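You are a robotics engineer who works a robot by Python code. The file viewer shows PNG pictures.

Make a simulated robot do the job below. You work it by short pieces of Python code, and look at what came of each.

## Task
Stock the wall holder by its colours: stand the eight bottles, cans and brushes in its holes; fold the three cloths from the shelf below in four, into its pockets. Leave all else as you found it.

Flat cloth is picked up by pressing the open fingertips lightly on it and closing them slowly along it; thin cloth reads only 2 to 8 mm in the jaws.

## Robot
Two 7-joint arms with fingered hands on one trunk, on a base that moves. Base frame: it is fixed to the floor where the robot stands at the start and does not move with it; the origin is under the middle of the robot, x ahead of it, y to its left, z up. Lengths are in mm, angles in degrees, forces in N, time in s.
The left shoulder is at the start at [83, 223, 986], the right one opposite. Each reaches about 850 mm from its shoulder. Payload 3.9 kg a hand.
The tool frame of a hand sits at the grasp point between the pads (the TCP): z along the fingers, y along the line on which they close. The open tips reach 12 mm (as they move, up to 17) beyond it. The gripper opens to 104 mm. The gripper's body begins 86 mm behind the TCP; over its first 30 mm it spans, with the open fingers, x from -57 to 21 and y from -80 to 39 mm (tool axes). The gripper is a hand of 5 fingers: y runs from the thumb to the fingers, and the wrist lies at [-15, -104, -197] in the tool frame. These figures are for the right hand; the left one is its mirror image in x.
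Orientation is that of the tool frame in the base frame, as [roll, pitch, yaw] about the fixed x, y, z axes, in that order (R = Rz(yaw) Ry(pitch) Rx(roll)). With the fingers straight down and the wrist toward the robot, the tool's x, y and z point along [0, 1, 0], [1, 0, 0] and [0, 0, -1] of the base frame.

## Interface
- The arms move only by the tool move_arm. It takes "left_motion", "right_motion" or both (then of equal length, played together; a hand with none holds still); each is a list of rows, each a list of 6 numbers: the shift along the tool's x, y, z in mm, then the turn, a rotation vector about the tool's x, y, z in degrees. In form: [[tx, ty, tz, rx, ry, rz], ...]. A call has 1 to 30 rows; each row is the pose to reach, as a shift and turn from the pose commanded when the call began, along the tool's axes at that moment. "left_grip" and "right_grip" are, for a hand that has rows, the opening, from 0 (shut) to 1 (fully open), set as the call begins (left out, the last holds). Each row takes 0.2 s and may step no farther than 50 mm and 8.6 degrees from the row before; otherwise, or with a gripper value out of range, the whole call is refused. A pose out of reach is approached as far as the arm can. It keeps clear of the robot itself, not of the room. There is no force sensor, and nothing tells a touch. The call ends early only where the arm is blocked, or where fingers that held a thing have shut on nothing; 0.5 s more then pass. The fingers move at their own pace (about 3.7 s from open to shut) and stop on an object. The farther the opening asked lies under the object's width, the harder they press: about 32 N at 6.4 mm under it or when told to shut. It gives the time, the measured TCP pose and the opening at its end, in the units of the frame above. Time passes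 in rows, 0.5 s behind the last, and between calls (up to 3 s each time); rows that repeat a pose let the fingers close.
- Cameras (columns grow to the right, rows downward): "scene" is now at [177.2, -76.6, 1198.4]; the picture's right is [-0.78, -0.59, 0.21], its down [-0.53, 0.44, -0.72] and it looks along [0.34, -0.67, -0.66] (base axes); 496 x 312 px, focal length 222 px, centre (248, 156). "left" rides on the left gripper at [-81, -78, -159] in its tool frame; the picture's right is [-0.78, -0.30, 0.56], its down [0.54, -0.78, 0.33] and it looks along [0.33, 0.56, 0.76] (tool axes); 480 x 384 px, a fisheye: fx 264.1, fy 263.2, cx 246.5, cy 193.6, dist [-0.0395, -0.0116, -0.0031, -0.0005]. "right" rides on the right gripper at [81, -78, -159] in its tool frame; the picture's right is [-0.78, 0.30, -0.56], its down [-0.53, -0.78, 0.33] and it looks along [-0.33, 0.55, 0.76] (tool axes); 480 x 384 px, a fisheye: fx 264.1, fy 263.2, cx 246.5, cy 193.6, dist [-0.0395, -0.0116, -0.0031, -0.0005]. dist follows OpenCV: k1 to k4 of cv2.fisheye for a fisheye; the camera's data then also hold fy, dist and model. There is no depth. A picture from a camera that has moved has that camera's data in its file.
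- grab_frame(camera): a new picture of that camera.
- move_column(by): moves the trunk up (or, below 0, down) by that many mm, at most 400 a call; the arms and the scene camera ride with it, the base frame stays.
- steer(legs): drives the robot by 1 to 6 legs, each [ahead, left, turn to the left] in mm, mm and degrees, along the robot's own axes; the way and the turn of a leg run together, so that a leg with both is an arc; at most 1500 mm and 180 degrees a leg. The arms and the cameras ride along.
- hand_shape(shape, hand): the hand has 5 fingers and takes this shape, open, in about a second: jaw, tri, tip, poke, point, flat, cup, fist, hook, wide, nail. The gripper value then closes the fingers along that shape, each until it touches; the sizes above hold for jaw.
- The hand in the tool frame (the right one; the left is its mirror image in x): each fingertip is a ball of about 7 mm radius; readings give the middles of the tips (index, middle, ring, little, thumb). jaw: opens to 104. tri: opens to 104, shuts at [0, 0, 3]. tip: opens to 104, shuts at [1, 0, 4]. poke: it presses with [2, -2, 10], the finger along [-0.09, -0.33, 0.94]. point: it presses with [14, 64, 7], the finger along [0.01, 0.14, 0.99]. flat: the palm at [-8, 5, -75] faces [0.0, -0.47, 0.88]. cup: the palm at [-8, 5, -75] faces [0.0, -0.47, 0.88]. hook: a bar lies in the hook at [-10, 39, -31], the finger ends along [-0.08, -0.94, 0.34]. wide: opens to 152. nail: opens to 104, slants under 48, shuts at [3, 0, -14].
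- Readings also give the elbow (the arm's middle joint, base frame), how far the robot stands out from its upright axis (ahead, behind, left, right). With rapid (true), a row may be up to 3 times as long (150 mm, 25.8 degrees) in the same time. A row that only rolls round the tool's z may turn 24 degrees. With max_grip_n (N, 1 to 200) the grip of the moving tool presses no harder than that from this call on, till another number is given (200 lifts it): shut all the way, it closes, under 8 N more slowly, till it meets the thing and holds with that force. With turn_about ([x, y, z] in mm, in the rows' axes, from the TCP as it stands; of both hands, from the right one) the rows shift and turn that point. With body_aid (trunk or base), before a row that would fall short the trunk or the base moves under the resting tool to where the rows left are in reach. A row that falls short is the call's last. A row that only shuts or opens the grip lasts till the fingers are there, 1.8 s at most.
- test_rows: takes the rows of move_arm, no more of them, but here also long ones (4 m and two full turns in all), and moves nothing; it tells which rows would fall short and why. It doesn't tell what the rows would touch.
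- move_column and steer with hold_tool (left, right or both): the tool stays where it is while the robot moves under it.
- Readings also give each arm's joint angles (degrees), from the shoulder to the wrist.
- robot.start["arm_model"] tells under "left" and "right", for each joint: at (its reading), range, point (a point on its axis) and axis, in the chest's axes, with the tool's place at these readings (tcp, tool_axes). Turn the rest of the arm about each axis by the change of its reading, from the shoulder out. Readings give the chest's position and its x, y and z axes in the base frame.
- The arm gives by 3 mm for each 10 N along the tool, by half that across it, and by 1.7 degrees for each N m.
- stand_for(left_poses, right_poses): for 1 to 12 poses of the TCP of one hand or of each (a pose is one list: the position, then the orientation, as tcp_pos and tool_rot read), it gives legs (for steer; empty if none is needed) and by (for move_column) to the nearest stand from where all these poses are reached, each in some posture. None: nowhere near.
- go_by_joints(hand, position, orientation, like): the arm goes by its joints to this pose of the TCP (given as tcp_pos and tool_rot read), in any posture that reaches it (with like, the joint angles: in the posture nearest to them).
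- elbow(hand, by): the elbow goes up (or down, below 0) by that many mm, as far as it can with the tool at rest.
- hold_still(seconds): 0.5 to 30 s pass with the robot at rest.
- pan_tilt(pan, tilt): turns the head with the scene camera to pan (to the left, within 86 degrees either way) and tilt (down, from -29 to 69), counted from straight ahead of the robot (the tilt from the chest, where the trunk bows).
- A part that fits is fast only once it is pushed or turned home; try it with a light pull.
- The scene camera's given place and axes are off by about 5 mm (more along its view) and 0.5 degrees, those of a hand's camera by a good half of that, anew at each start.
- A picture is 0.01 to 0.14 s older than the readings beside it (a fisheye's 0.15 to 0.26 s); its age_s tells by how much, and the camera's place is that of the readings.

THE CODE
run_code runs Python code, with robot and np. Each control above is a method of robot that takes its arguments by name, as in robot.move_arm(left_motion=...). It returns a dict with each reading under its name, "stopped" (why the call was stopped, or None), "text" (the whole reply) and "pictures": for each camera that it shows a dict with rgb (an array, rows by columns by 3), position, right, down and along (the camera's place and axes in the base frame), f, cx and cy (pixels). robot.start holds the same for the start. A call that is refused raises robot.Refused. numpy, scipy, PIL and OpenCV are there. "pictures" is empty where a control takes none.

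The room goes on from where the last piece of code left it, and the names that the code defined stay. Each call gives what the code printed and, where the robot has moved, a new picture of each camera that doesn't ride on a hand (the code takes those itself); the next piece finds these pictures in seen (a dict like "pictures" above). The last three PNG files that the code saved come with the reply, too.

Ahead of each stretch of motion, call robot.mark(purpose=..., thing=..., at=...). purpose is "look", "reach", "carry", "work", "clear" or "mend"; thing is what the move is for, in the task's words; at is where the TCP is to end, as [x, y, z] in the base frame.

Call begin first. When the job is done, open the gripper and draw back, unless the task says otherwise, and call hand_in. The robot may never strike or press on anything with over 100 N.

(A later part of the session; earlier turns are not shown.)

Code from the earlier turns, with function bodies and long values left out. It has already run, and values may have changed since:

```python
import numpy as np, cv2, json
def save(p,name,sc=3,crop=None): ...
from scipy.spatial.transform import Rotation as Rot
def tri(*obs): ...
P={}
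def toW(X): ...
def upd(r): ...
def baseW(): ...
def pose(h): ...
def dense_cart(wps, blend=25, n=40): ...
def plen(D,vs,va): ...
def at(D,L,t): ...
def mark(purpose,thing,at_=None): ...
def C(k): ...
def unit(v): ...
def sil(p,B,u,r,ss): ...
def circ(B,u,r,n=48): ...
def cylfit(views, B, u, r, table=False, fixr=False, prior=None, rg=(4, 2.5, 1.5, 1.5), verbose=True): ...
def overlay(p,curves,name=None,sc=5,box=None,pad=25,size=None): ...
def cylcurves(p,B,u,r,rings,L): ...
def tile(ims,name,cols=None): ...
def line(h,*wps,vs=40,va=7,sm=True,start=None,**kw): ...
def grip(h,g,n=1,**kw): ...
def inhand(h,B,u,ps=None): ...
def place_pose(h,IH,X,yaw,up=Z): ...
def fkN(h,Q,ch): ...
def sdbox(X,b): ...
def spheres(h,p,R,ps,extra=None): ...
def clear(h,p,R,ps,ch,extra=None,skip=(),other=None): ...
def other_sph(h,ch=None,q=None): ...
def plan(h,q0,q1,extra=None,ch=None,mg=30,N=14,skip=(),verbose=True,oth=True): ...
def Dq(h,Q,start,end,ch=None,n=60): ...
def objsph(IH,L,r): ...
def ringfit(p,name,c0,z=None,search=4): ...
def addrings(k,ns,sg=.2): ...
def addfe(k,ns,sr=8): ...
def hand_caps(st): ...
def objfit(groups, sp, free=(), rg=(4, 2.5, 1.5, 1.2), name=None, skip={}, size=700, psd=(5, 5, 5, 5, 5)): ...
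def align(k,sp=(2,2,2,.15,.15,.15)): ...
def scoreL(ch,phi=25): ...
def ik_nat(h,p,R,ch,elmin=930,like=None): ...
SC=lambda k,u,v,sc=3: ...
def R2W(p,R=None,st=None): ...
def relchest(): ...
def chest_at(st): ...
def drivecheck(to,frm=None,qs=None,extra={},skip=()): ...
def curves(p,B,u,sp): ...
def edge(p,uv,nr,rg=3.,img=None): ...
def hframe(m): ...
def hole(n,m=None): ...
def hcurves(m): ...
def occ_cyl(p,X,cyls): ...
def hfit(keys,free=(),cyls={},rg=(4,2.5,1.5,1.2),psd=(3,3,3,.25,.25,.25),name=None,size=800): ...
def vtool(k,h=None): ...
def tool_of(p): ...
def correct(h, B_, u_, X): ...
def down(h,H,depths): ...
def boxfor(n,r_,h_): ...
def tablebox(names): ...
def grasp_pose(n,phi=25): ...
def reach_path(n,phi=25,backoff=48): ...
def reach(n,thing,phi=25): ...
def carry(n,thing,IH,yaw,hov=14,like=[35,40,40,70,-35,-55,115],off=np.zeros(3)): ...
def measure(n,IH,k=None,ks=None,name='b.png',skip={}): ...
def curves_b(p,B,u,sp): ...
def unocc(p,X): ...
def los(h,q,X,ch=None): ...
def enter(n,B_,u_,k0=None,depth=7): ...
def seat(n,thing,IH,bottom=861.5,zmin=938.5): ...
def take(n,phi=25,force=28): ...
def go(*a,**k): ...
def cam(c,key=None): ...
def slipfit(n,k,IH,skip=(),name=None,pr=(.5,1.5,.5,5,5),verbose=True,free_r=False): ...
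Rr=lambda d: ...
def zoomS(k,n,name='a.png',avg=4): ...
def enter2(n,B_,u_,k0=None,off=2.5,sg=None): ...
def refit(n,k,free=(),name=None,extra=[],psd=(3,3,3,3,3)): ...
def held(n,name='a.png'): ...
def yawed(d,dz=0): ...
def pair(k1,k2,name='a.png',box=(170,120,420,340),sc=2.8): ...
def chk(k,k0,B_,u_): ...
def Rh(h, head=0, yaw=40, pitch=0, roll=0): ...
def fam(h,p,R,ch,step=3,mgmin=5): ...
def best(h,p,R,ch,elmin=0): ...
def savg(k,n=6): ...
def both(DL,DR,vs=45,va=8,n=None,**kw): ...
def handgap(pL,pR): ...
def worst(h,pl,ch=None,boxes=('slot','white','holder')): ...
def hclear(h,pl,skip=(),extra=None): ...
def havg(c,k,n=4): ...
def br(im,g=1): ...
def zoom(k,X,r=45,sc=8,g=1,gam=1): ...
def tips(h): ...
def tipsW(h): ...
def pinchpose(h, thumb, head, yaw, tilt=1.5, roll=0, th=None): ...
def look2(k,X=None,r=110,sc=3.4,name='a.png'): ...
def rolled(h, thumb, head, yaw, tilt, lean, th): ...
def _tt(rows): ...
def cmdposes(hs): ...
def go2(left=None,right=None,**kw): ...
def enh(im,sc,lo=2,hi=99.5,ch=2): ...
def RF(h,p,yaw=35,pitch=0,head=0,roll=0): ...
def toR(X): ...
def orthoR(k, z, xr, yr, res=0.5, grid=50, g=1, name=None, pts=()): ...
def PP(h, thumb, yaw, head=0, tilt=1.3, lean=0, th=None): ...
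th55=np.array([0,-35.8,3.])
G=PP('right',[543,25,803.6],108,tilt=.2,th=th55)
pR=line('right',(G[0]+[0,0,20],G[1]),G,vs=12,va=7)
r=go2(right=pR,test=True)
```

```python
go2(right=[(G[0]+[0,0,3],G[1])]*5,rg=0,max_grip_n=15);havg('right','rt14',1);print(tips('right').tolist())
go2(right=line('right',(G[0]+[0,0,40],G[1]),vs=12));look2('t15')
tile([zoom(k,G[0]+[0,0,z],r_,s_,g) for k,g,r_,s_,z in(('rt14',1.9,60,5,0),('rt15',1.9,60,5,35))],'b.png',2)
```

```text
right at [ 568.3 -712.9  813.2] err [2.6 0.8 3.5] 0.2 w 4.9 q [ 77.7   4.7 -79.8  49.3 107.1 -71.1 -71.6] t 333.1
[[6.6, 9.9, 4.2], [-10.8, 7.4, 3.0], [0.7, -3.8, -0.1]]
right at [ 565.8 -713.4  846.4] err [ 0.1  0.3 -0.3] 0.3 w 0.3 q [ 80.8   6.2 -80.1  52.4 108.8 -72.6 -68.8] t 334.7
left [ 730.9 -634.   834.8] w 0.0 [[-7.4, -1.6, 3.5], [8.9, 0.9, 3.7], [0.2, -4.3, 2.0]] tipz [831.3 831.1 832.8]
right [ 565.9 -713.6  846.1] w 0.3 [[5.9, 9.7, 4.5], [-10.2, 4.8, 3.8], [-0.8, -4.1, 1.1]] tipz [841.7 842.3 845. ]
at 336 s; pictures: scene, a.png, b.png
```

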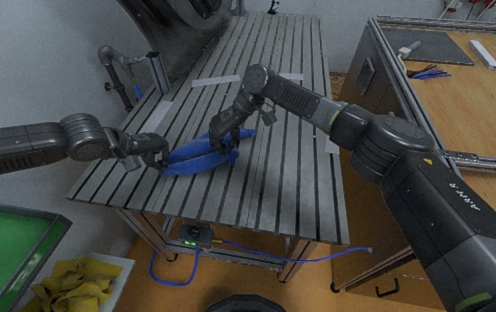

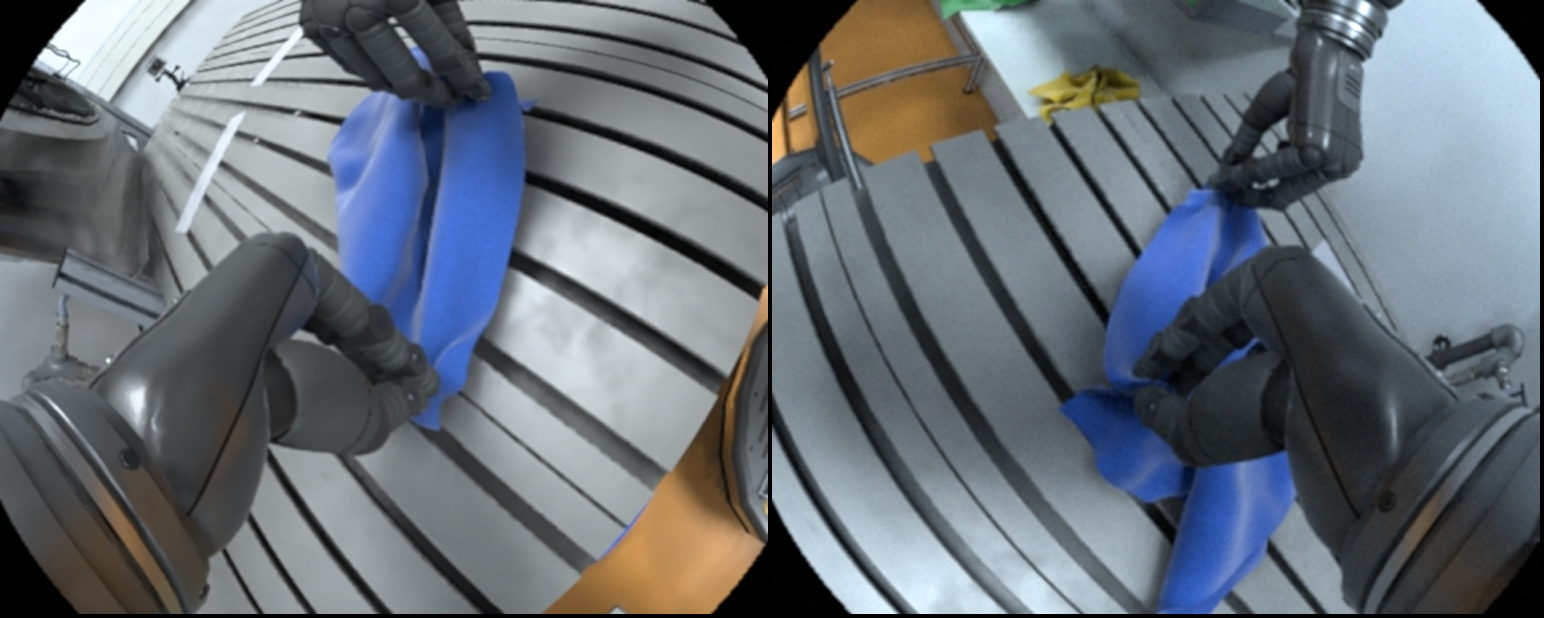

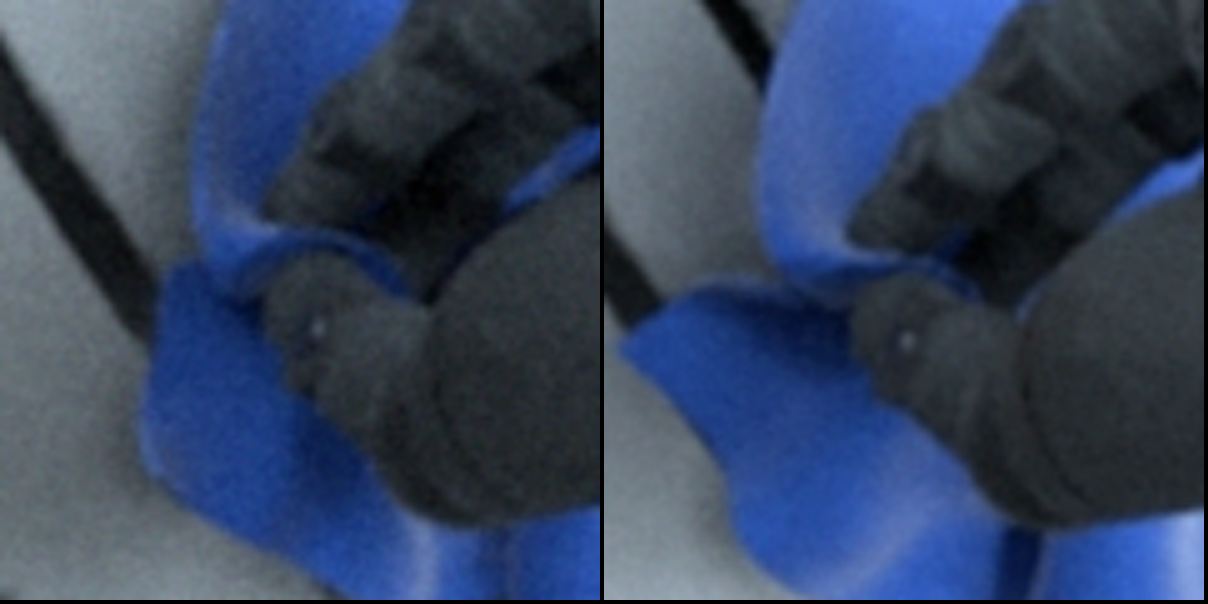

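```python
def pairp(x,y,z,d,head=0,yl=50,yr=80,pitch=0):
    e=np.array([-np.sin(np.radians(head)),np.cos(np.radians(head)),0]);c=np.array([x,y,z],float)
    return RF('left',c+e*d/2,yl,pitch,head),RF('right',c-e*d/2,yr,pitch,head)
def pairpath(ws,vs=30,va=6,w=.8,start=True,**kw):
    DL=dense_cart(([pose('left')] if start else [])+[x[0] for x in ws]);DR=dense_cart(([pose('right')] if start else [])+[x[1] for x in ws])
    # one common clock for both hands
    L=np.r_[0,np.cumsum(np.maximum(np.diff(plen(DL,vs,va)),np.diff(plen(DR,vs,va))))];t=np.linspace(0,L[-1],max(int(L[-1]*10),12));from scipy.ndimage import gaussian_filter1d
    out=[]
    for D in(DL,DR):
        E=at(D,L,t);Q=Rot.from_matrix([e[1] for e in E]).as_quat()
        for i in range(1,len(Q)):
            if Q[i]@Q[i-1]<0:Q[i]*=-1
        A=np.hstack([np.array([e[0] for e in E]),Q]);k=min(len(A)-1,40);B=np.vstack([2*A[0]-A[k:0:-1],A,2*A[-1]-A[-2:-k-2:-1]]);B=gaussian_filter1d(B,w*10,axis=0)[k:-k];B[0]=A[0];B[-1]=A[-1]
        out.append(list(zip(B[:,:3],Rot.from_quat(B[:,3:]).as_matrix())))
    L=np.r_[0,np.cumsum(np.maximum(np.diff(plen(out[0],vs,va)),np.diff(plen(out[1],vs,va))))]
    def prof(n):
        v=np.ones(n)
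        if kw.get('ein',True): v[:2]*=[.35,.75][:n]
        if kw.get('eout',True): v[-3:]*=[.8,.5,.22][-n:]
        return v
    n=1
    while prof(n).sum()<L[-1]: n+=1
    v=prof(n);s=np.cumsum(v)/v.sum()*L[-1];return at(out[0],L,s),at(out[1],L,s)
def run2(ws,purpose=None,thing=None,**kw):
    pk={k:kw.pop(k) for k in('vs','va','w','ein','eout') if k in kw};pL,pR=pairpath(ws,**pk);g=handgap(pL,pR)
    print(len(pL),'gap',g.min(),'sep',[round(np.linalg.norm(a[0]-b[0])) for a,b in zip(pL[::3],pR[::3])],'clear',hclear('left',pL,skip=SKIP).min(),hclear('right',pR,skip=SKIP).min())
    r=go2(pL,pR,test=True)
    if not r['text'].startswith('every') or g.min()<5: raise Exception('reach/gap')
    if purpose: mark(purpose,thing,pR[-1][0])
    return go2(pL,pR,**kw)
SKIP=('slot','shelf')
print(toR(pose('left')[0]),toR(pose('right')[0]))
run2([pairp(520,135,900,185,14,50,90),pairp(530,70,1030,188,6,48,80),pairp(520,30,1135,190,0,48,75)],'work','blue cloth',vs=28)
look2('t16');savg('t16');save(P['t16'],'b.png',4,(100,0,400,250))
```

```text
[479.7 234.8 834.8] [531.9  59.2 846.1]
15 gap 80 sep [184, 185, 186, 188, 190] clear 140 247
every row is in reach
left fingertips at the last pose, as now bent (base frame): [[352.0, -857.0, 1132.0], [359.0, -873.0, 1131.0], [372.0, -884.0, 1200.0], [379.0, -894.0, 1205.0], [358.0, -863.0, 1133.0]]
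right fingertips at the last pose, as now bent (base frame): [[179.0, -828.0, 1130.0], [168.0, -842.0, 1131.0], [156.0, -855.0, 1135.0], [152.0, -868.0, 1147.0], [164.0, -827.0, 1134.0]]
left at [ 628.4 -692.  1135.4] err [-0.6 -0.6  0.4] 0.3 w 0.0 q [125.1  41.4 -97.9  90.3 111.9 -65.2   2.3] t 339.2
right at [ 441.9 -722.4 1135.6] err [ 0.5 -0.6  0.6] 0.2 w 0.5 q [108.   29.5 -73.8  76.7 111.7 -80.7 -22.9] t 339.2
left [ 627.3 -691.2 1135.5] w 0.0 [[-7.4, -1.6, 3.5], [9.4, 1.6, 5.0], [0.2, -4.3, 2.0]] tipz [1132.  1130.5 1133.5]
right [ 441.7 -721.4 1135.8] w 0.5 [[5.9, 9.7, 4.5], [-12.1, 6.1, 4.1], [-0.5, -5.4, 0.8]] tipz [1131.3 1131.7 1135. ]
at 342 s; pictures: scene, a.png, b.png
```

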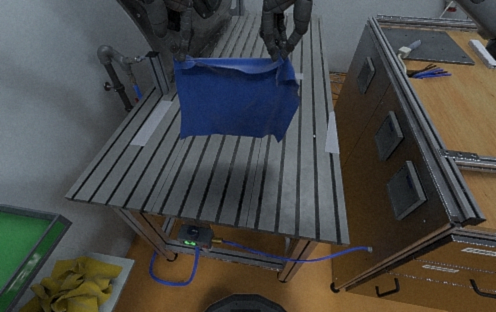

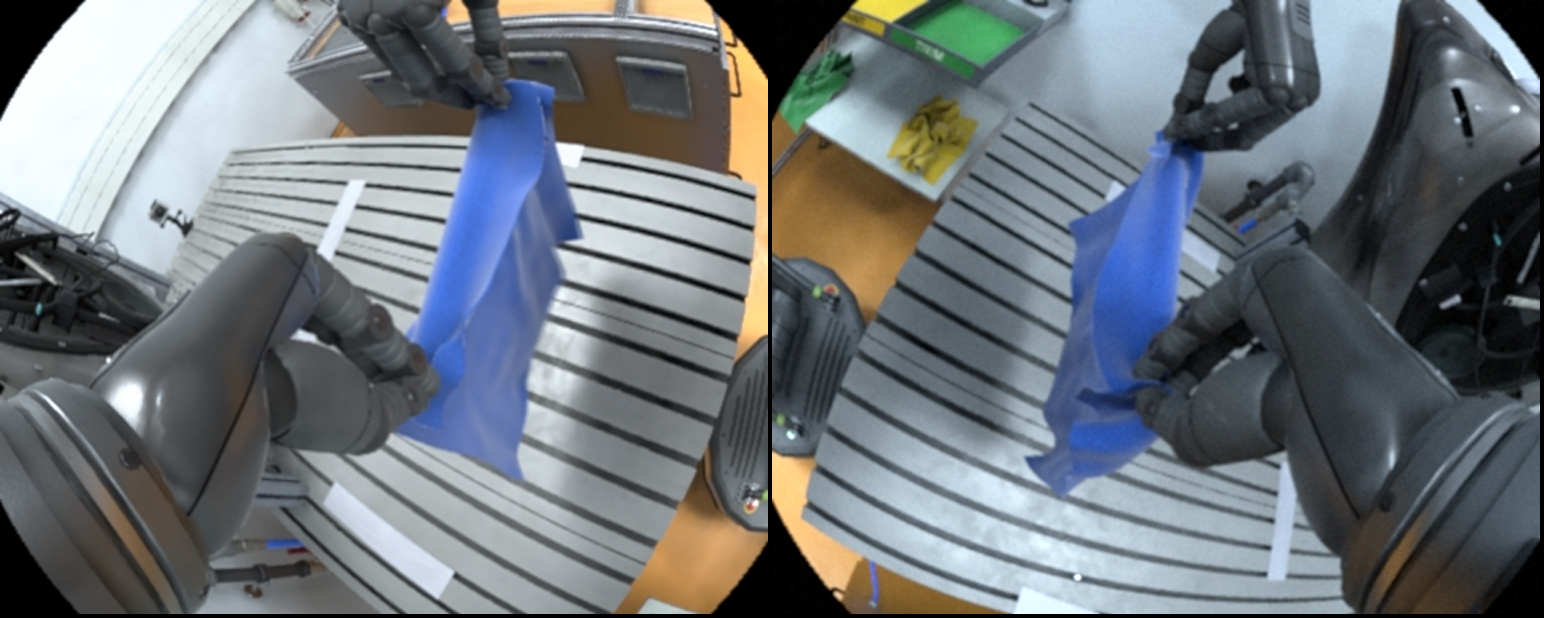

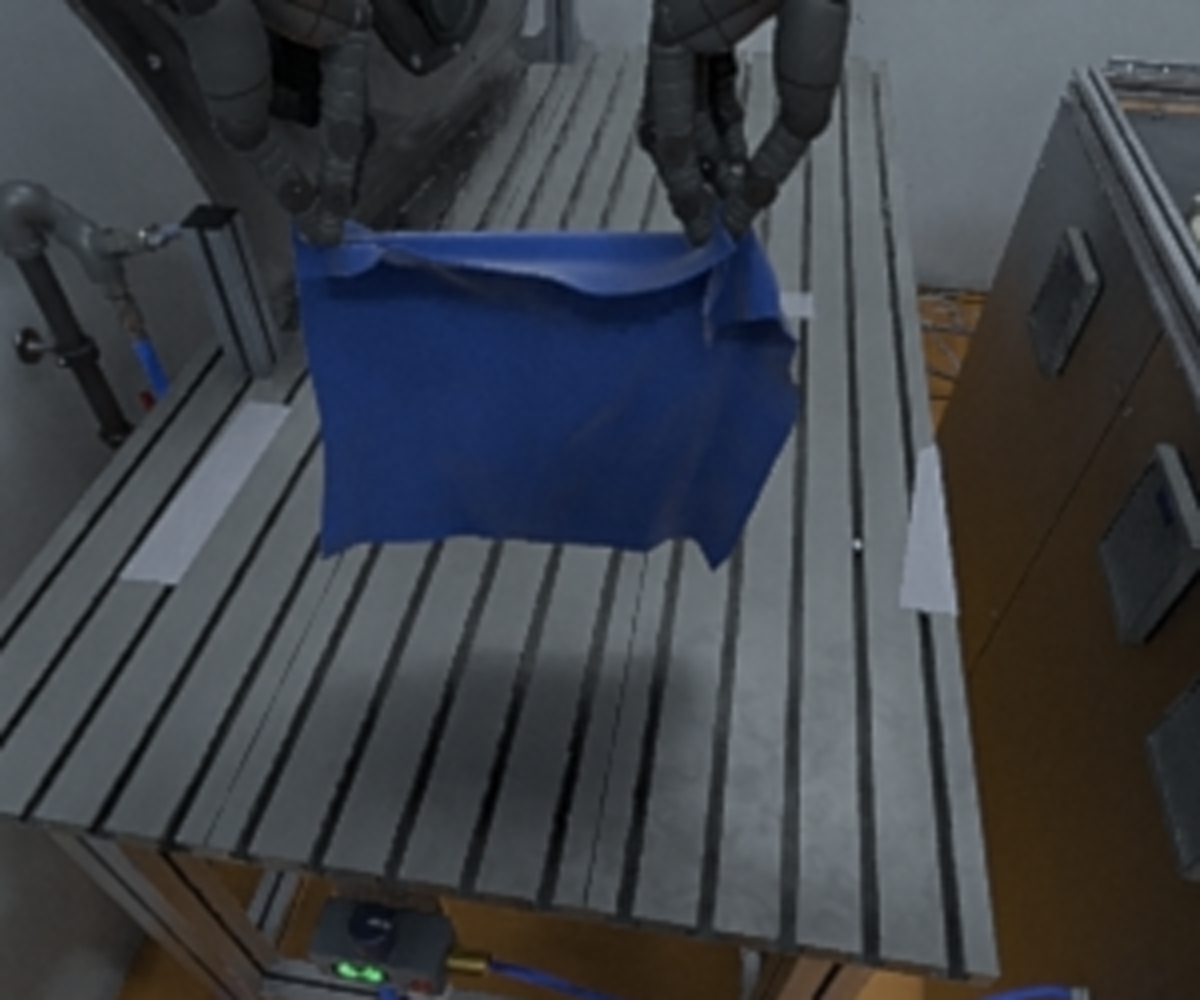

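```python
def T3(*obs):
    X,e=tri(*[(C(k),u,v) for k,u,v in obs]);print(toR(toW(X)),e);return toR(toW(X))
A=lambda k,u,v:(k,(u-(772 if k[0]=='r' else 0))/1.6-.2,v/1.6-.2)
bl=T3(('t16',100+325/4-.4,555/4-.4),A('lt16',522,480),A('rt16',1070,222));br_=T3(('t16',100+715/4-.4,568/4-.4),A('lt16',581,238),A('rt16',1027,457))
print(np.linalg.norm(bl-br_),toR(pose('left')[0]),toR(pose('right')[0]))
```

```text
[515.6 174.2 910.7] [2.2, 1.9, 1.8]
[528.8 -88.6 882.4] [2.0, 4.0, 2.5]
264.62673960313384 [ 519.6  123.4 1135.5] [ 519.7  -64.6 1135.8]
at 342 s; pictures: none, as the robot has not moved
```

```python
def pair2(x,y,zL,zR,d=188,head=0,yl=48,yr=75,pitch=0,dx=0):
    dh=np.sqrt(d*d-(zL-zR)**2-dx*dx);a,b=pairp(x,y,0,dh,head,yl,yr,pitch);f=R2W([1,0,0])-R2W([0,0,0])
    return (a[0]+[0,0,zL]+f*dx/2,a[1]),(b[0]+[0,0,zR]-f*dx/2,b[1])
run2([pair2(485,25,1062,1082),pair2(492,25,1030,1050),pair2(525,25,1000,1018),pair2(665,25,885,900,yl=45,yr=70,pitch=10,dx=10)],'work','blue cloth',vs=20,w=.7)
look2('t17');savg('t17');tile([orthoR(k,800,(440,720),(-160,220),.5,20,g=g) for k,g in(('t17',1.7),('lt17',1),('rt17',1.6))],'b.png',2)
```

```text
20 gap 85 sep [188, 188, 188, 188, 188, 188, 188] clear 132 201
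every row is in reach
left fingertips at the last pose, as now bent (base frame): [[317.0, -1004.0, 881.0], [324.0, -1020.0, 881.0], [341.0, -1018.0, 951.0], [348.0, -1026.0, 958.0], [323.0, -1009.0, 883.0]]
right fingertips at the last pose, as now bent (base frame): [[149.0, -966.0, 895.0], [137.0, -980.0, 899.0], [124.0, -990.0, 905.0], [119.0, -1001.0, 919.0], [133.0, -965.0, 899.0]]
left at [ 645.2 -841.1  886. ] err [-1.4 -0.6  1. ] 0.7 w 0.0 q [  95.2   29.7 -103.3   68.    96.1  -34.1   -9.9] t 346.7
right at [ 460.3 -860.9  900.7] err [ 0.  -0.3  0.7] 0.4 w 0.5 q [ 85.4  21.1 -78.4  55.5  99.2 -55.5 -46.3] t 346.7
left [ 644.2 -840.4  885.8] w 0.0 [[-7.4, -1.6, 3.5], [9.2, 0.8, 4.3], [0.2, -4.3, 2.0]] tipz [881.3 882.7 883.4]
right [ 460.3 -860.6  900.4] w 0.5 [[5.9, 9.7, 4.5], [-12.1, 6.1, 4.1], [-1.1, -4.3, 1.1]] tipz [895.6 898.6 899.2]
at 347 s; pictures: scene, a.png, b.png
```

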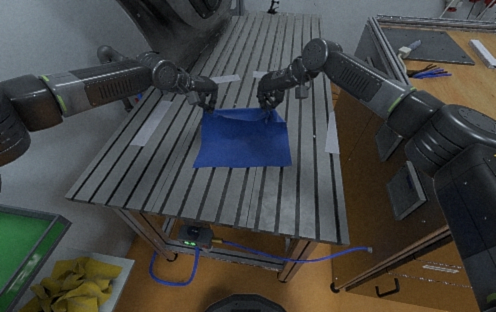

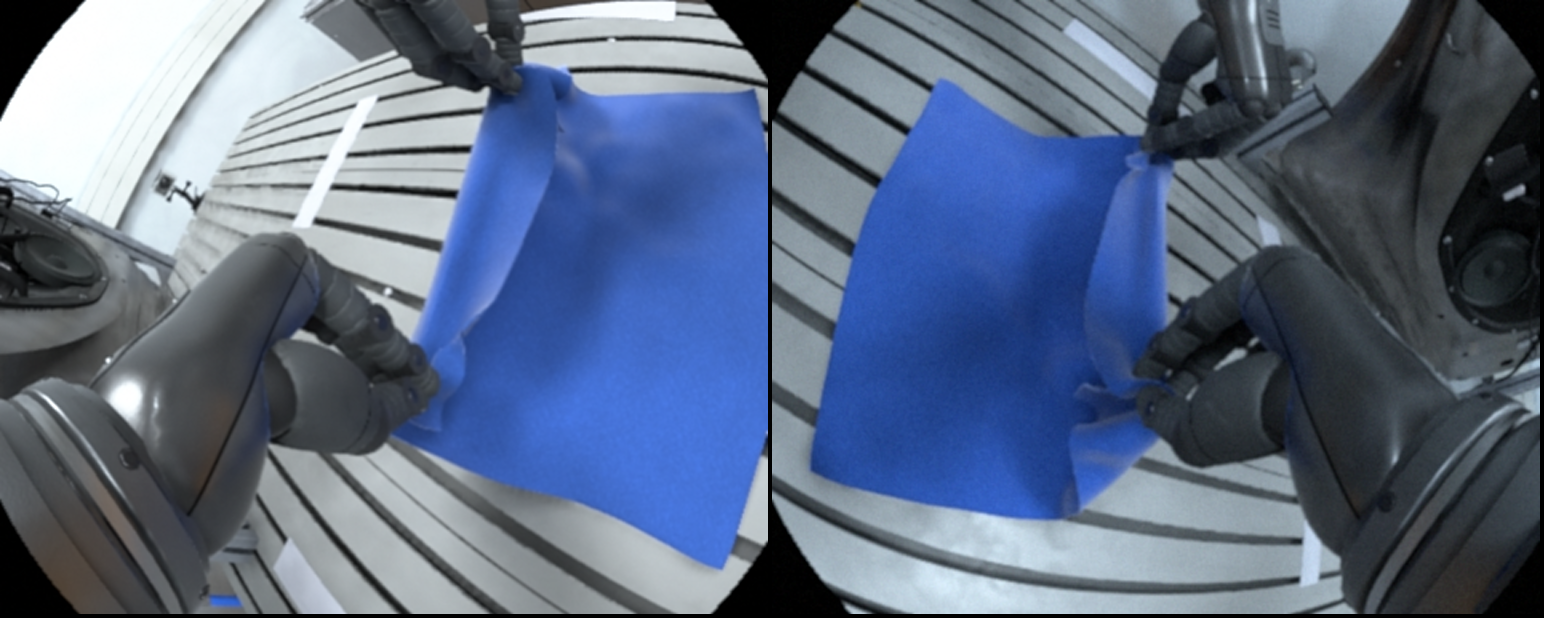

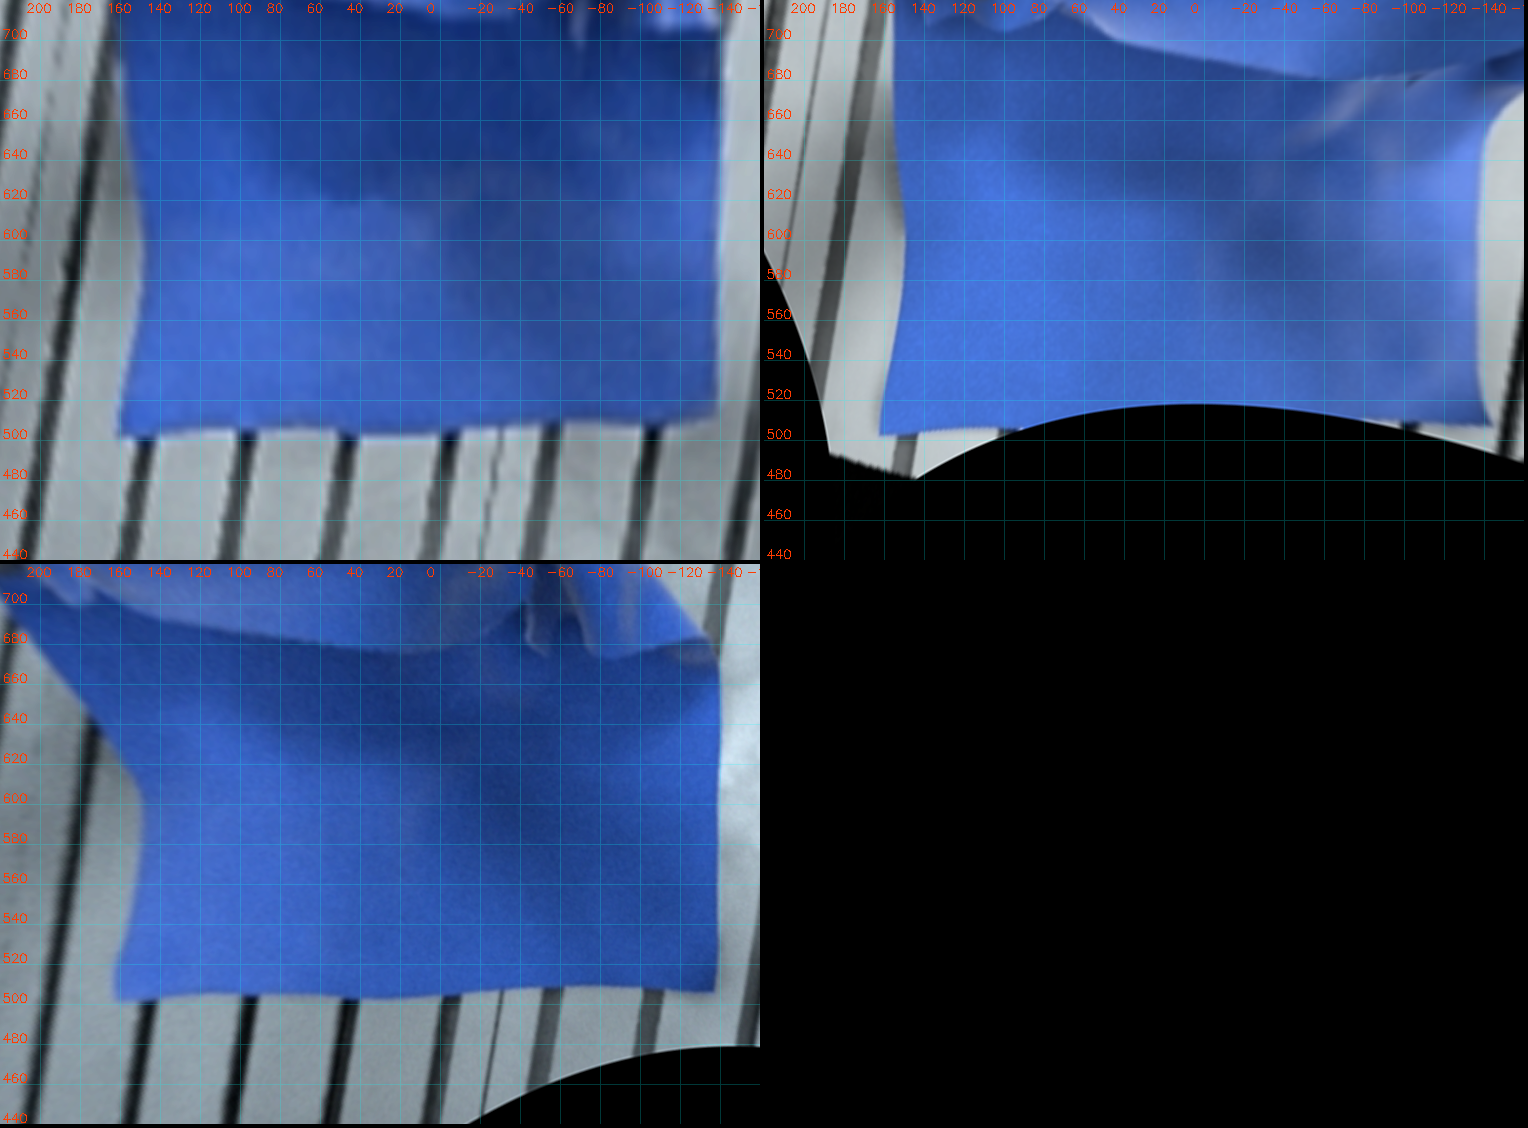

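```python
run2([pair2(615,26,888,900,yl=45,yr=70,pitch=8,dx=12),pair2(565,27,858,864,yl=45,yr=72,pitch=3,dx=16),pair2(547,27,826,826,yl=45,yr=75,dx=18)],'work','blue cloth',vs=17,w=.8)
look2('t18');savg('t18');tile([orthoR(k,802,(460,700),(-170,200),.48,20,g=g) for k,g in(('t18',1.7),('lt18',1),('rt18',1.6))],'b.png',2);print(toR(pose('left')[0]),toR(pose('right')[0]))
```

```text
12 gap 86 sep [186, 188, 188, 188] clear 136 204
every row is in reach
left fingertips at the last pose, as now bent (base frame): [[341.0, -892.0, 823.0], [348.0, -908.0, 822.0], [362.0, -918.0, 891.0], [370.0, -927.0, 896.0], [347.0, -898.0, 824.0]]
right fingertips at the last pose, as now bent (base frame): [[174.0, -845.0, 821.0], [163.0, -860.0, 822.0], [151.0, -872.0, 826.0], [146.0, -885.0, 838.0], [159.0, -846.0, 825.0]]
left at [ 629.7 -728.7  827.5] err [-0.6 -1.   1.5] 0.2 w 0.0 q [  97.    38.6 -112.9   90.8   84.2  -31.9   11.9] t 349.5
right at [ 442.2 -740.8  827.4] err [-0.5 -1.   1.4] 0.3 w 0.5 q [ 78.2  32.6 -83.3  80.6  97.3 -53.3 -34.9] t 349.5
left [ 628.6 -728.2  827.5] w 0.0 [[-7.4, -1.6, 3.5], [9.5, 0.4, 4.4], [0.2, -4.3, 2.0]] tipz [824.  823.1 825.4]
right [ 442.2 -740.5  827.1] w 0.5 [[5.9, 9.7, 4.5], [-12.1, 6.1, 4.1], [-1.1, -4.3, 1.1]] tipz [822.7 823.  826. ]
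[556.3 118.8 827.5] [538.6 -67.2 827.1]
at 350 s; pictures: scene, a.png, b.png
```

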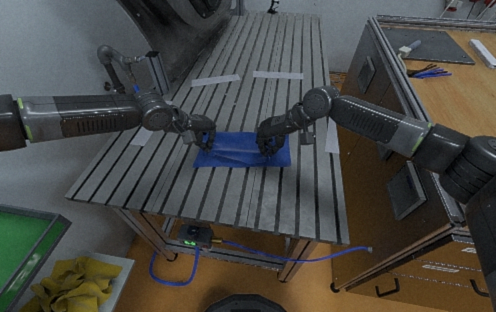

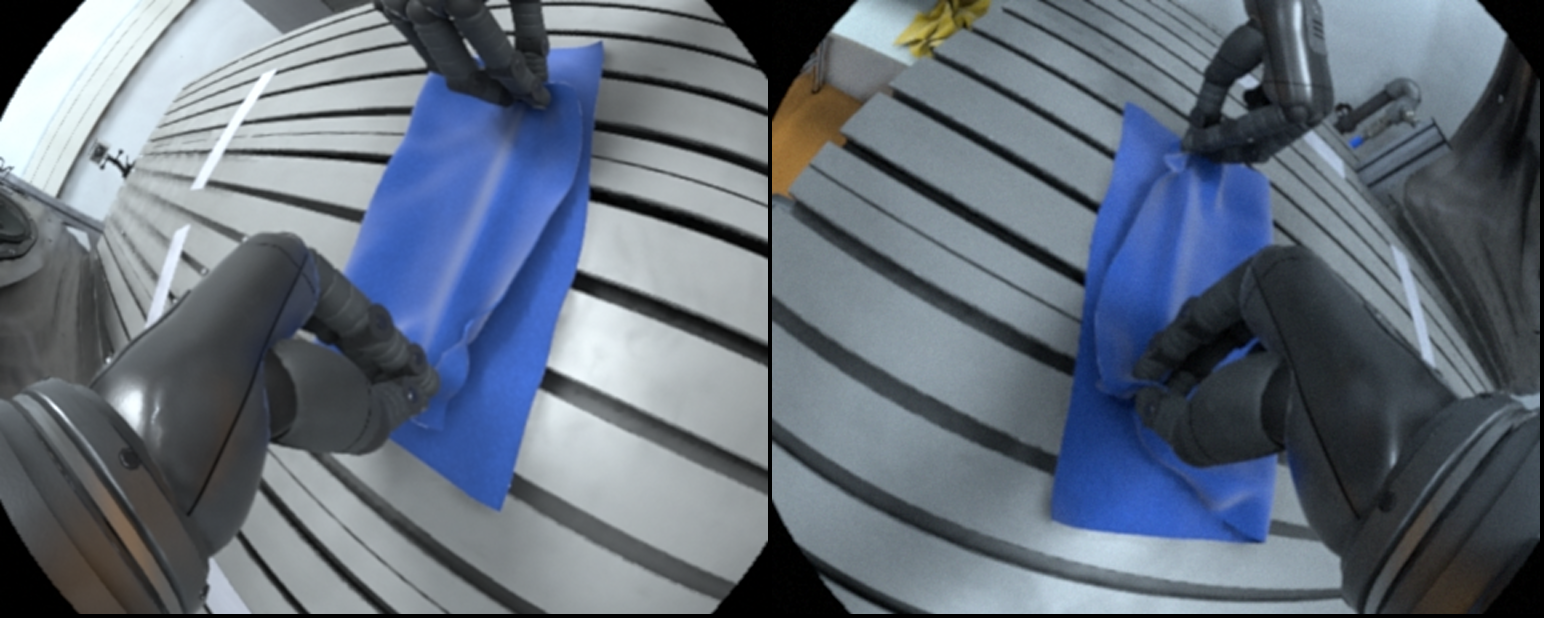

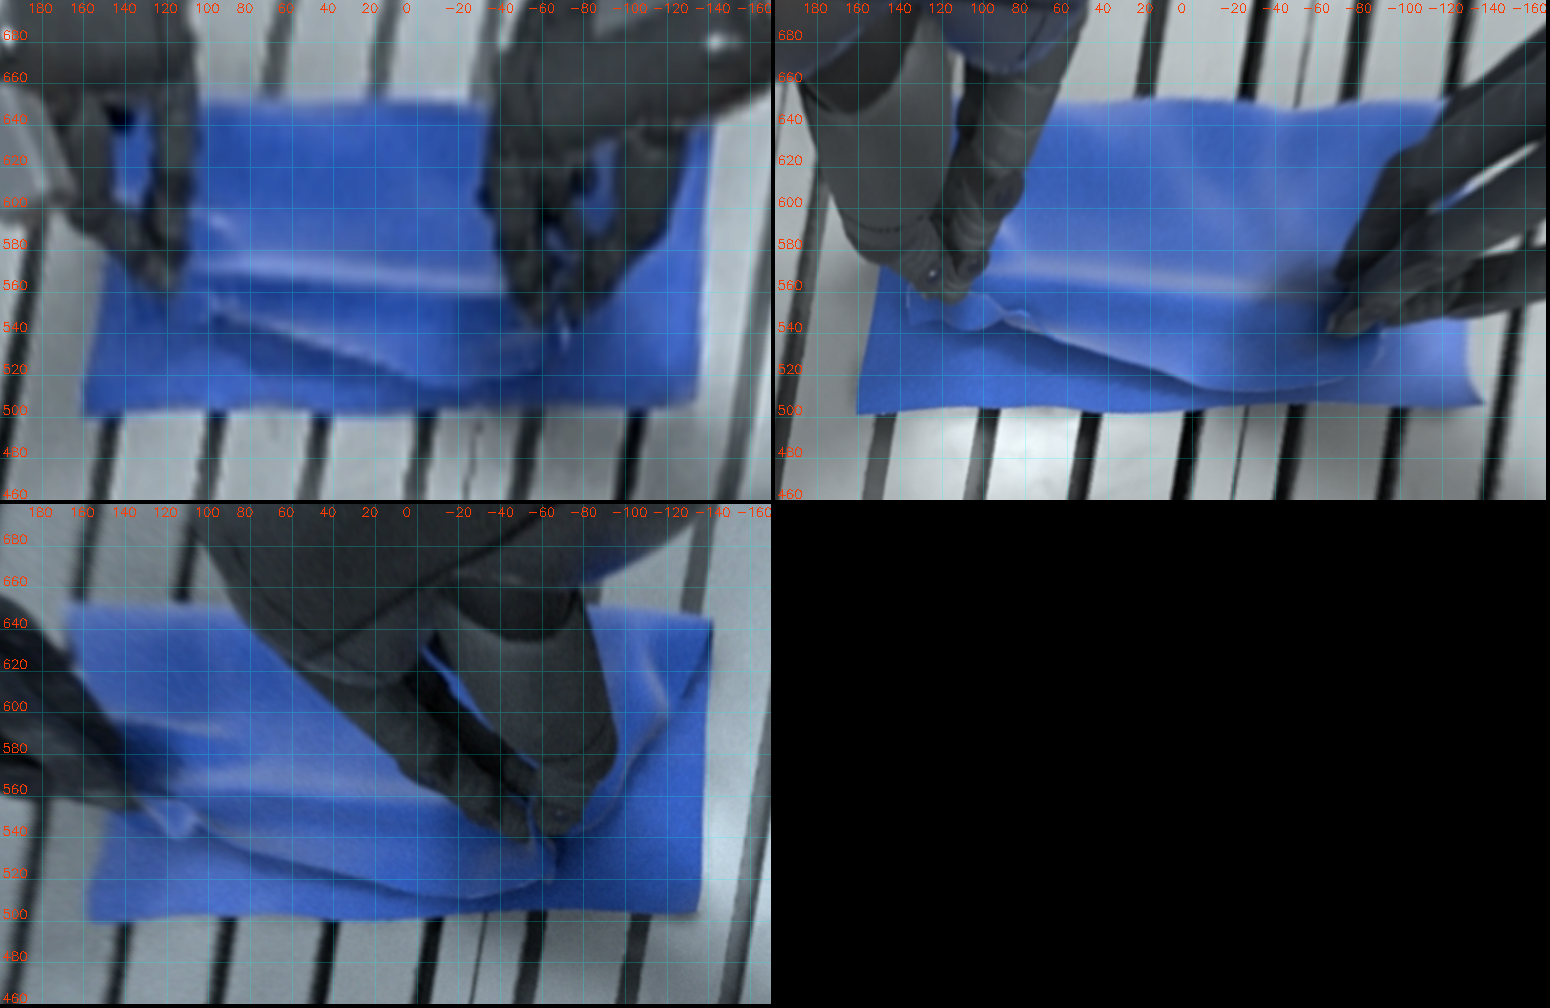

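```python
mark('clear','blue cloth')
ps={}
for h in('left','right'):
    p,R=pose(h);e=-unit([R[0,1],R[1,1],0]);ps[h]=[(p+e*d+[0,0,z],R) for d,z in((1,0),(4,0),(8,0),(12,1),(15,4),(17,12),(18,28),(18,48),(18,62),(18,68))]
go2(ps['left'],ps['right'],lg=.5,rg=.53)
def view3(k,xr,yr,res=.48,z=802,name='b.png'):
    look2(k);savg(k)
    for q in(k,'l'+k,'r'+k):P[q]['bw']=baseW()
    tile([orthoR(q,z,xr,yr,res,20,g=g) for q,g in((k,1.7),('l'+k,1),('r'+k,1.6))],name,2)
view3('t19',(460,700),(-170,200))
```

```text
left at [ 640.  -713.7  895.7] err [ 0.9 -0.1  0.2] 0.1 w 52.3 q [ 104.7   43.2 -111.3   97.1   89.   -38.4   11. ] t 352.6
right at [ 424.5 -739.4  895.2] err [ 0.2 -0.7  0.1] 0.3 w 54.6 q [ 84.4  36.2 -81.6  84.8 100.7 -59.3 -32.2] t 352.6
left [ 638.9 -713.2  895.5] w 52.3 [[-9.2, 32.8, 4.0], [8.6, 32.8, 4.1], [0.0, -33.2, 3.4]] tipz [891.5 891.5 892.1]
right [ 424.4 -739.2  894.9] w 54.6 [[5.7, 34.8, 4.7], [-10.6, 34.5, 3.3], [-0.1, -36.2, 3.0]] tipz [890.3 891.6 891.8]
at 353 s; pictures: scene, a.png, b.png
```

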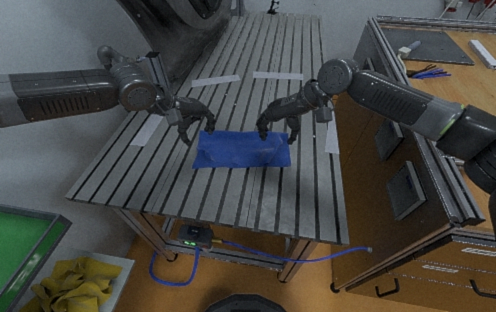

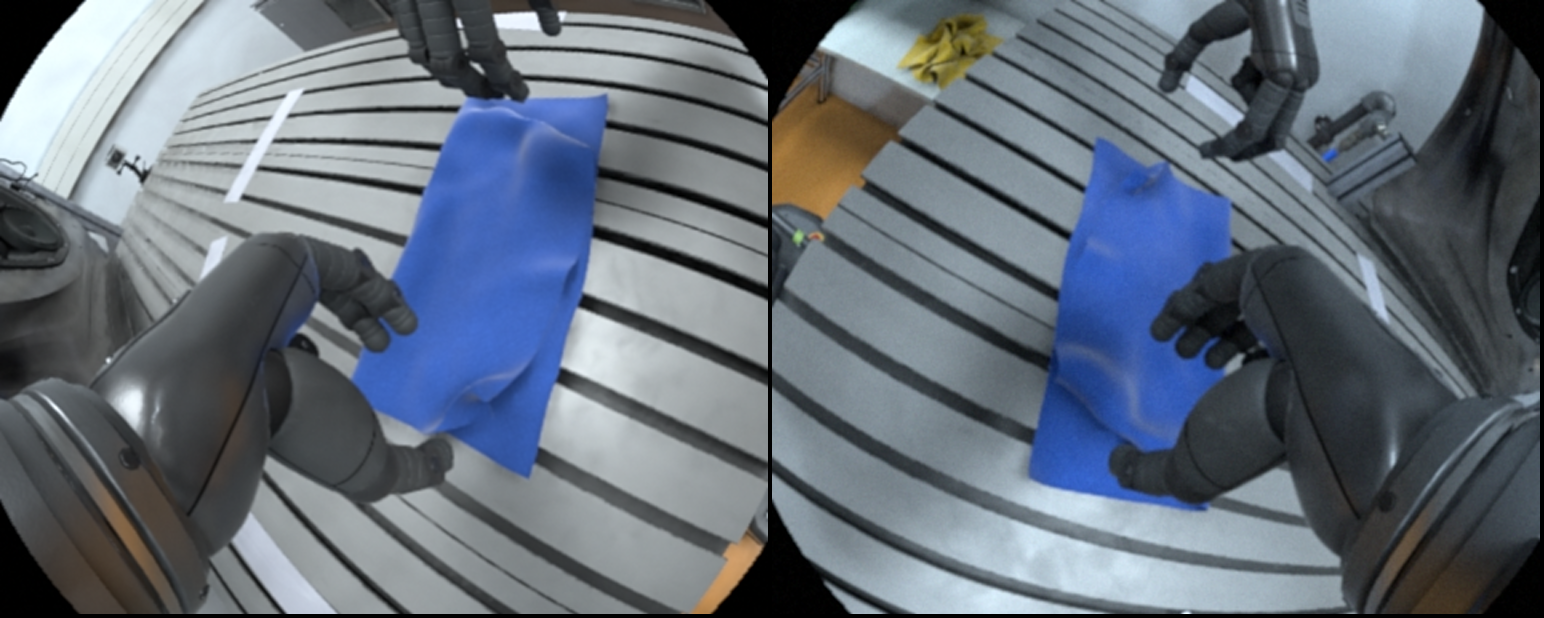

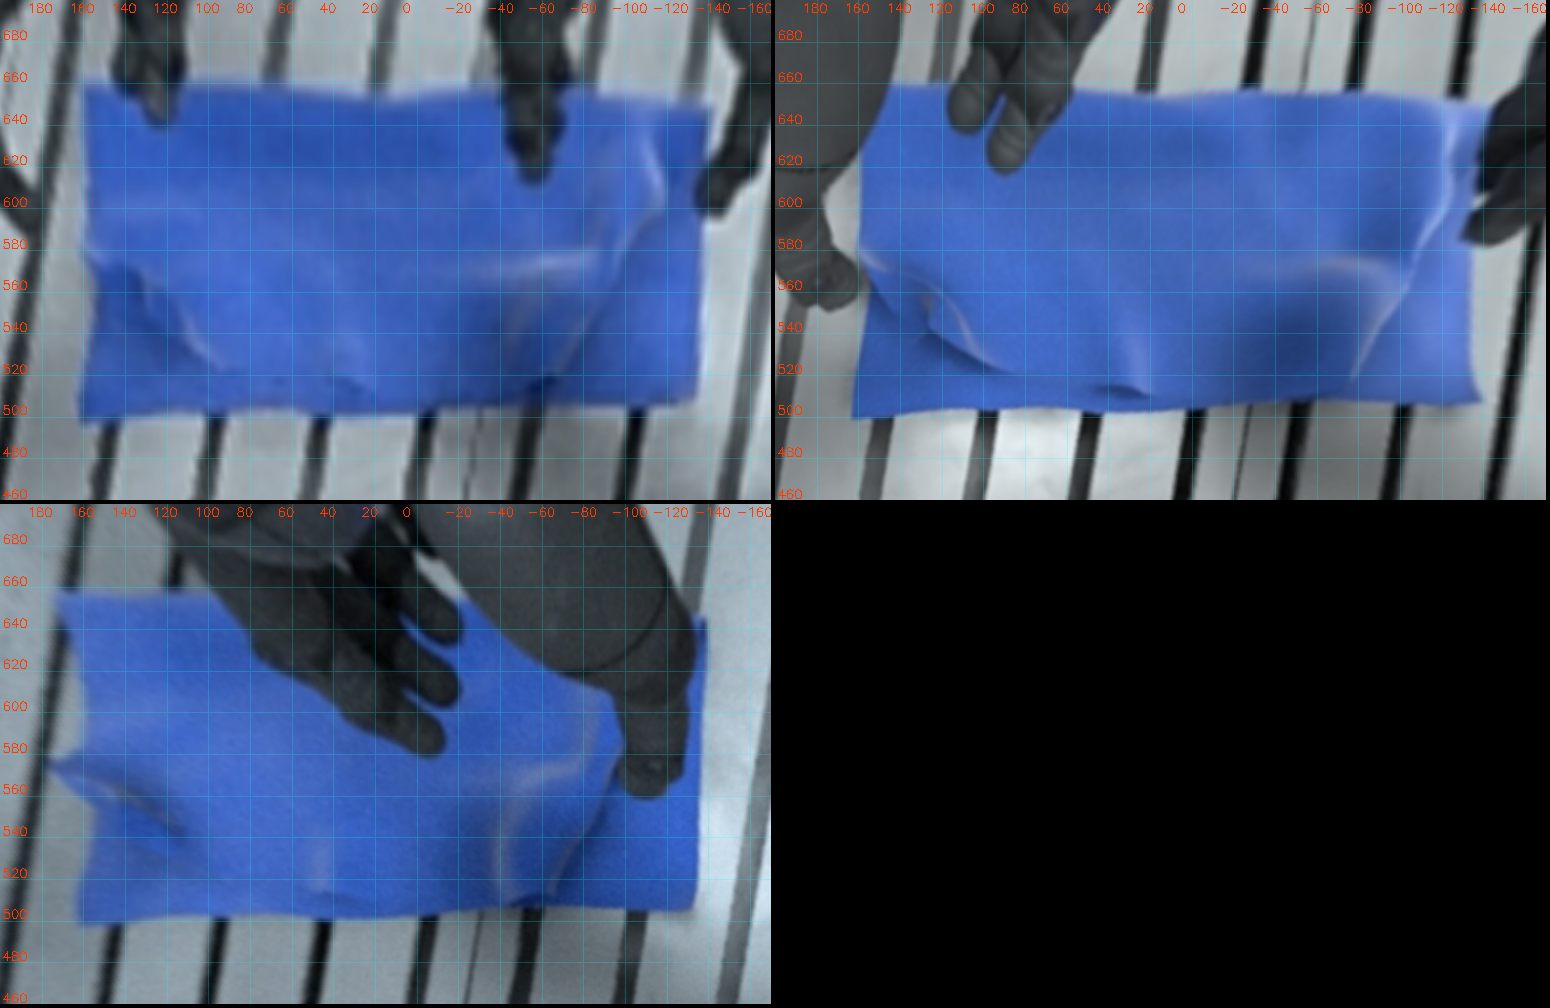

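```python
havg('left','lt19',10);havg('right','rt19',14);savg('t19',14)
for q in('t19','lt19','rt19'):P[q]['bw']=baseW()
def ez(k,X,r,sc,g=1.,s=2.5):
    im=zoom(k,R2W(X),r,sc,g).astype(np.float32);b=cv2.GaussianBlur(im,(0,0),sc*4);return np.clip(im+(im-b).mean(2,keepdims=True)*s,0,255).astype(np.uint8)
tile([ez('lt19',[545,120,805],48,7.5),ez('rt19',[545,120,805],32,11,1.4),ez('lt19',[560,-90,805],48,7.5),ez('rt19',[560,-80,805],66,5.4,1.4)],'a.png',2)
```

```text
at 353 s; pictures: a.png
```

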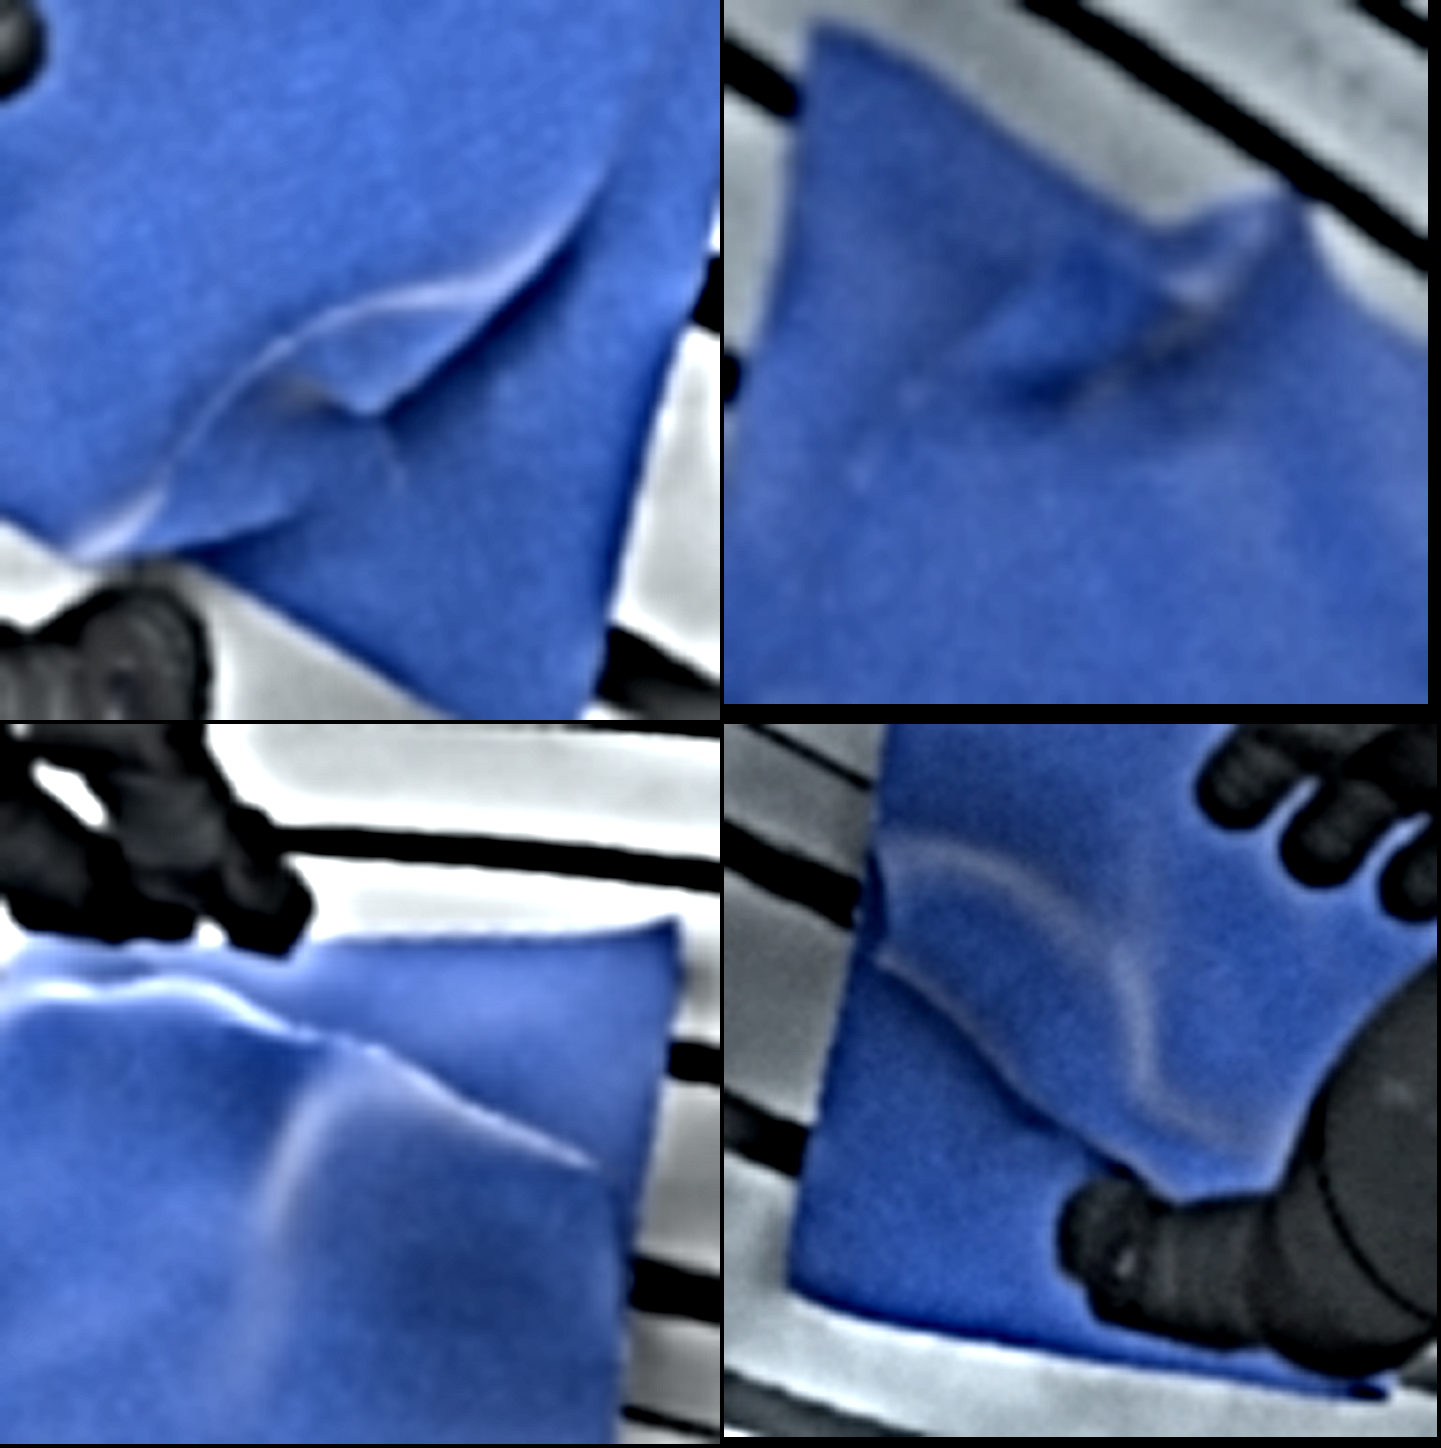

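```python
mark('reach','blue cloth',R2W([560,12,810]))
upd(robot.hand_shape(shape='jaw',hand='left'))
G=PP('left',[560,47.5,804.6],90,tilt=.2,th=th55);hv=(G[0]+[0,0,30],G[1]);RP=RF('right',[500,-260,930],50)
pL,pR=pairpath([((G[0]+[0,0,70],G[1]),RF('right',[510,-220,920],55)),(hv,RP)],vs=35,va=8);print(len(pL),handgap(pL,pR))
r=go2(pL+[G],pR,test=True)
if r['text'].startswith('every'):
    go2(pL,pR,lg=.53);go2(line('left',G,vs=12));havg('left','lt20',1);havg('right','rt20',2);print(tipsW('left')[:,2],tips('left').tolist())
    grip('left',.25,max_grip_n=15);havg('left','lt21',1);havg('right','rt21',2);print(tipsW('left')[:,2],pose('left')[0])
    tile([zoom(k,G[0],r_,s_,g) for k,g,r_,s_ in(('lt20',1,100,3.5),('lt21',1,100,3.5),('rt20',1.6,70,5),('rt21',1.6,70,5))],'b.png',2)
```

```text
9 [116 117 118 121 125 135 153 171 179]
every row is in reach
left fingertips at the last pose, as now bent (base frame): [[182.0, -867.0, 804.0], [177.0, -883.0, 804.0], [180.0, -900.0, 807.0], [182.0, -917.0, 822.0], [294.0, -894.0, 805.0]]
right fingertips at the last pose, as now bent (base frame): [[7.0, -796.0, 927.0], [-7.0, -806.0, 927.0], [-19.0, -817.0, 931.0], [-30.0, -829.0, 943.0], [-43.0, -745.0, 928.0]]
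left at [ 523.8 -749.6  838. ] err [ 0.2 -0.6  0.3] 0.3 w 55.1 q [ 86.8  18.9 -94.5  62.1 118.  -57.  -57.5] t 356.6
right at [ 246.  -733.6  930.8] err [ 0.3 -0.4  0.8] 0.4 w 54.6 q [ 86.4  64.7 -79.9 101.2  97.3 -57.5 -17.1] t 356.6
left at [ 523.1 -749.4  812.6] err [-0.5 -0.4  4.9] 0.2 w 54.9 q [ 83.7  18.  -93.8  60.  117.  -55.9 -59.7] t 358.1
[808.2 808.6 809.3] [[-6.0, 34.5, 4.3], [11.5, 33.7, 3.9], [0.3, -36.0, 3.0]]
left w 20.0 [[-7.1, 12.5, 2.8], [11.8, 15.4, 1.9], [-1.2, -9.1, -0.7]] t 359.7
[809.2 810.1 812.7] [ 522.1 -749.1  812. ]
at 360 s; pictures: scene, b.png
```

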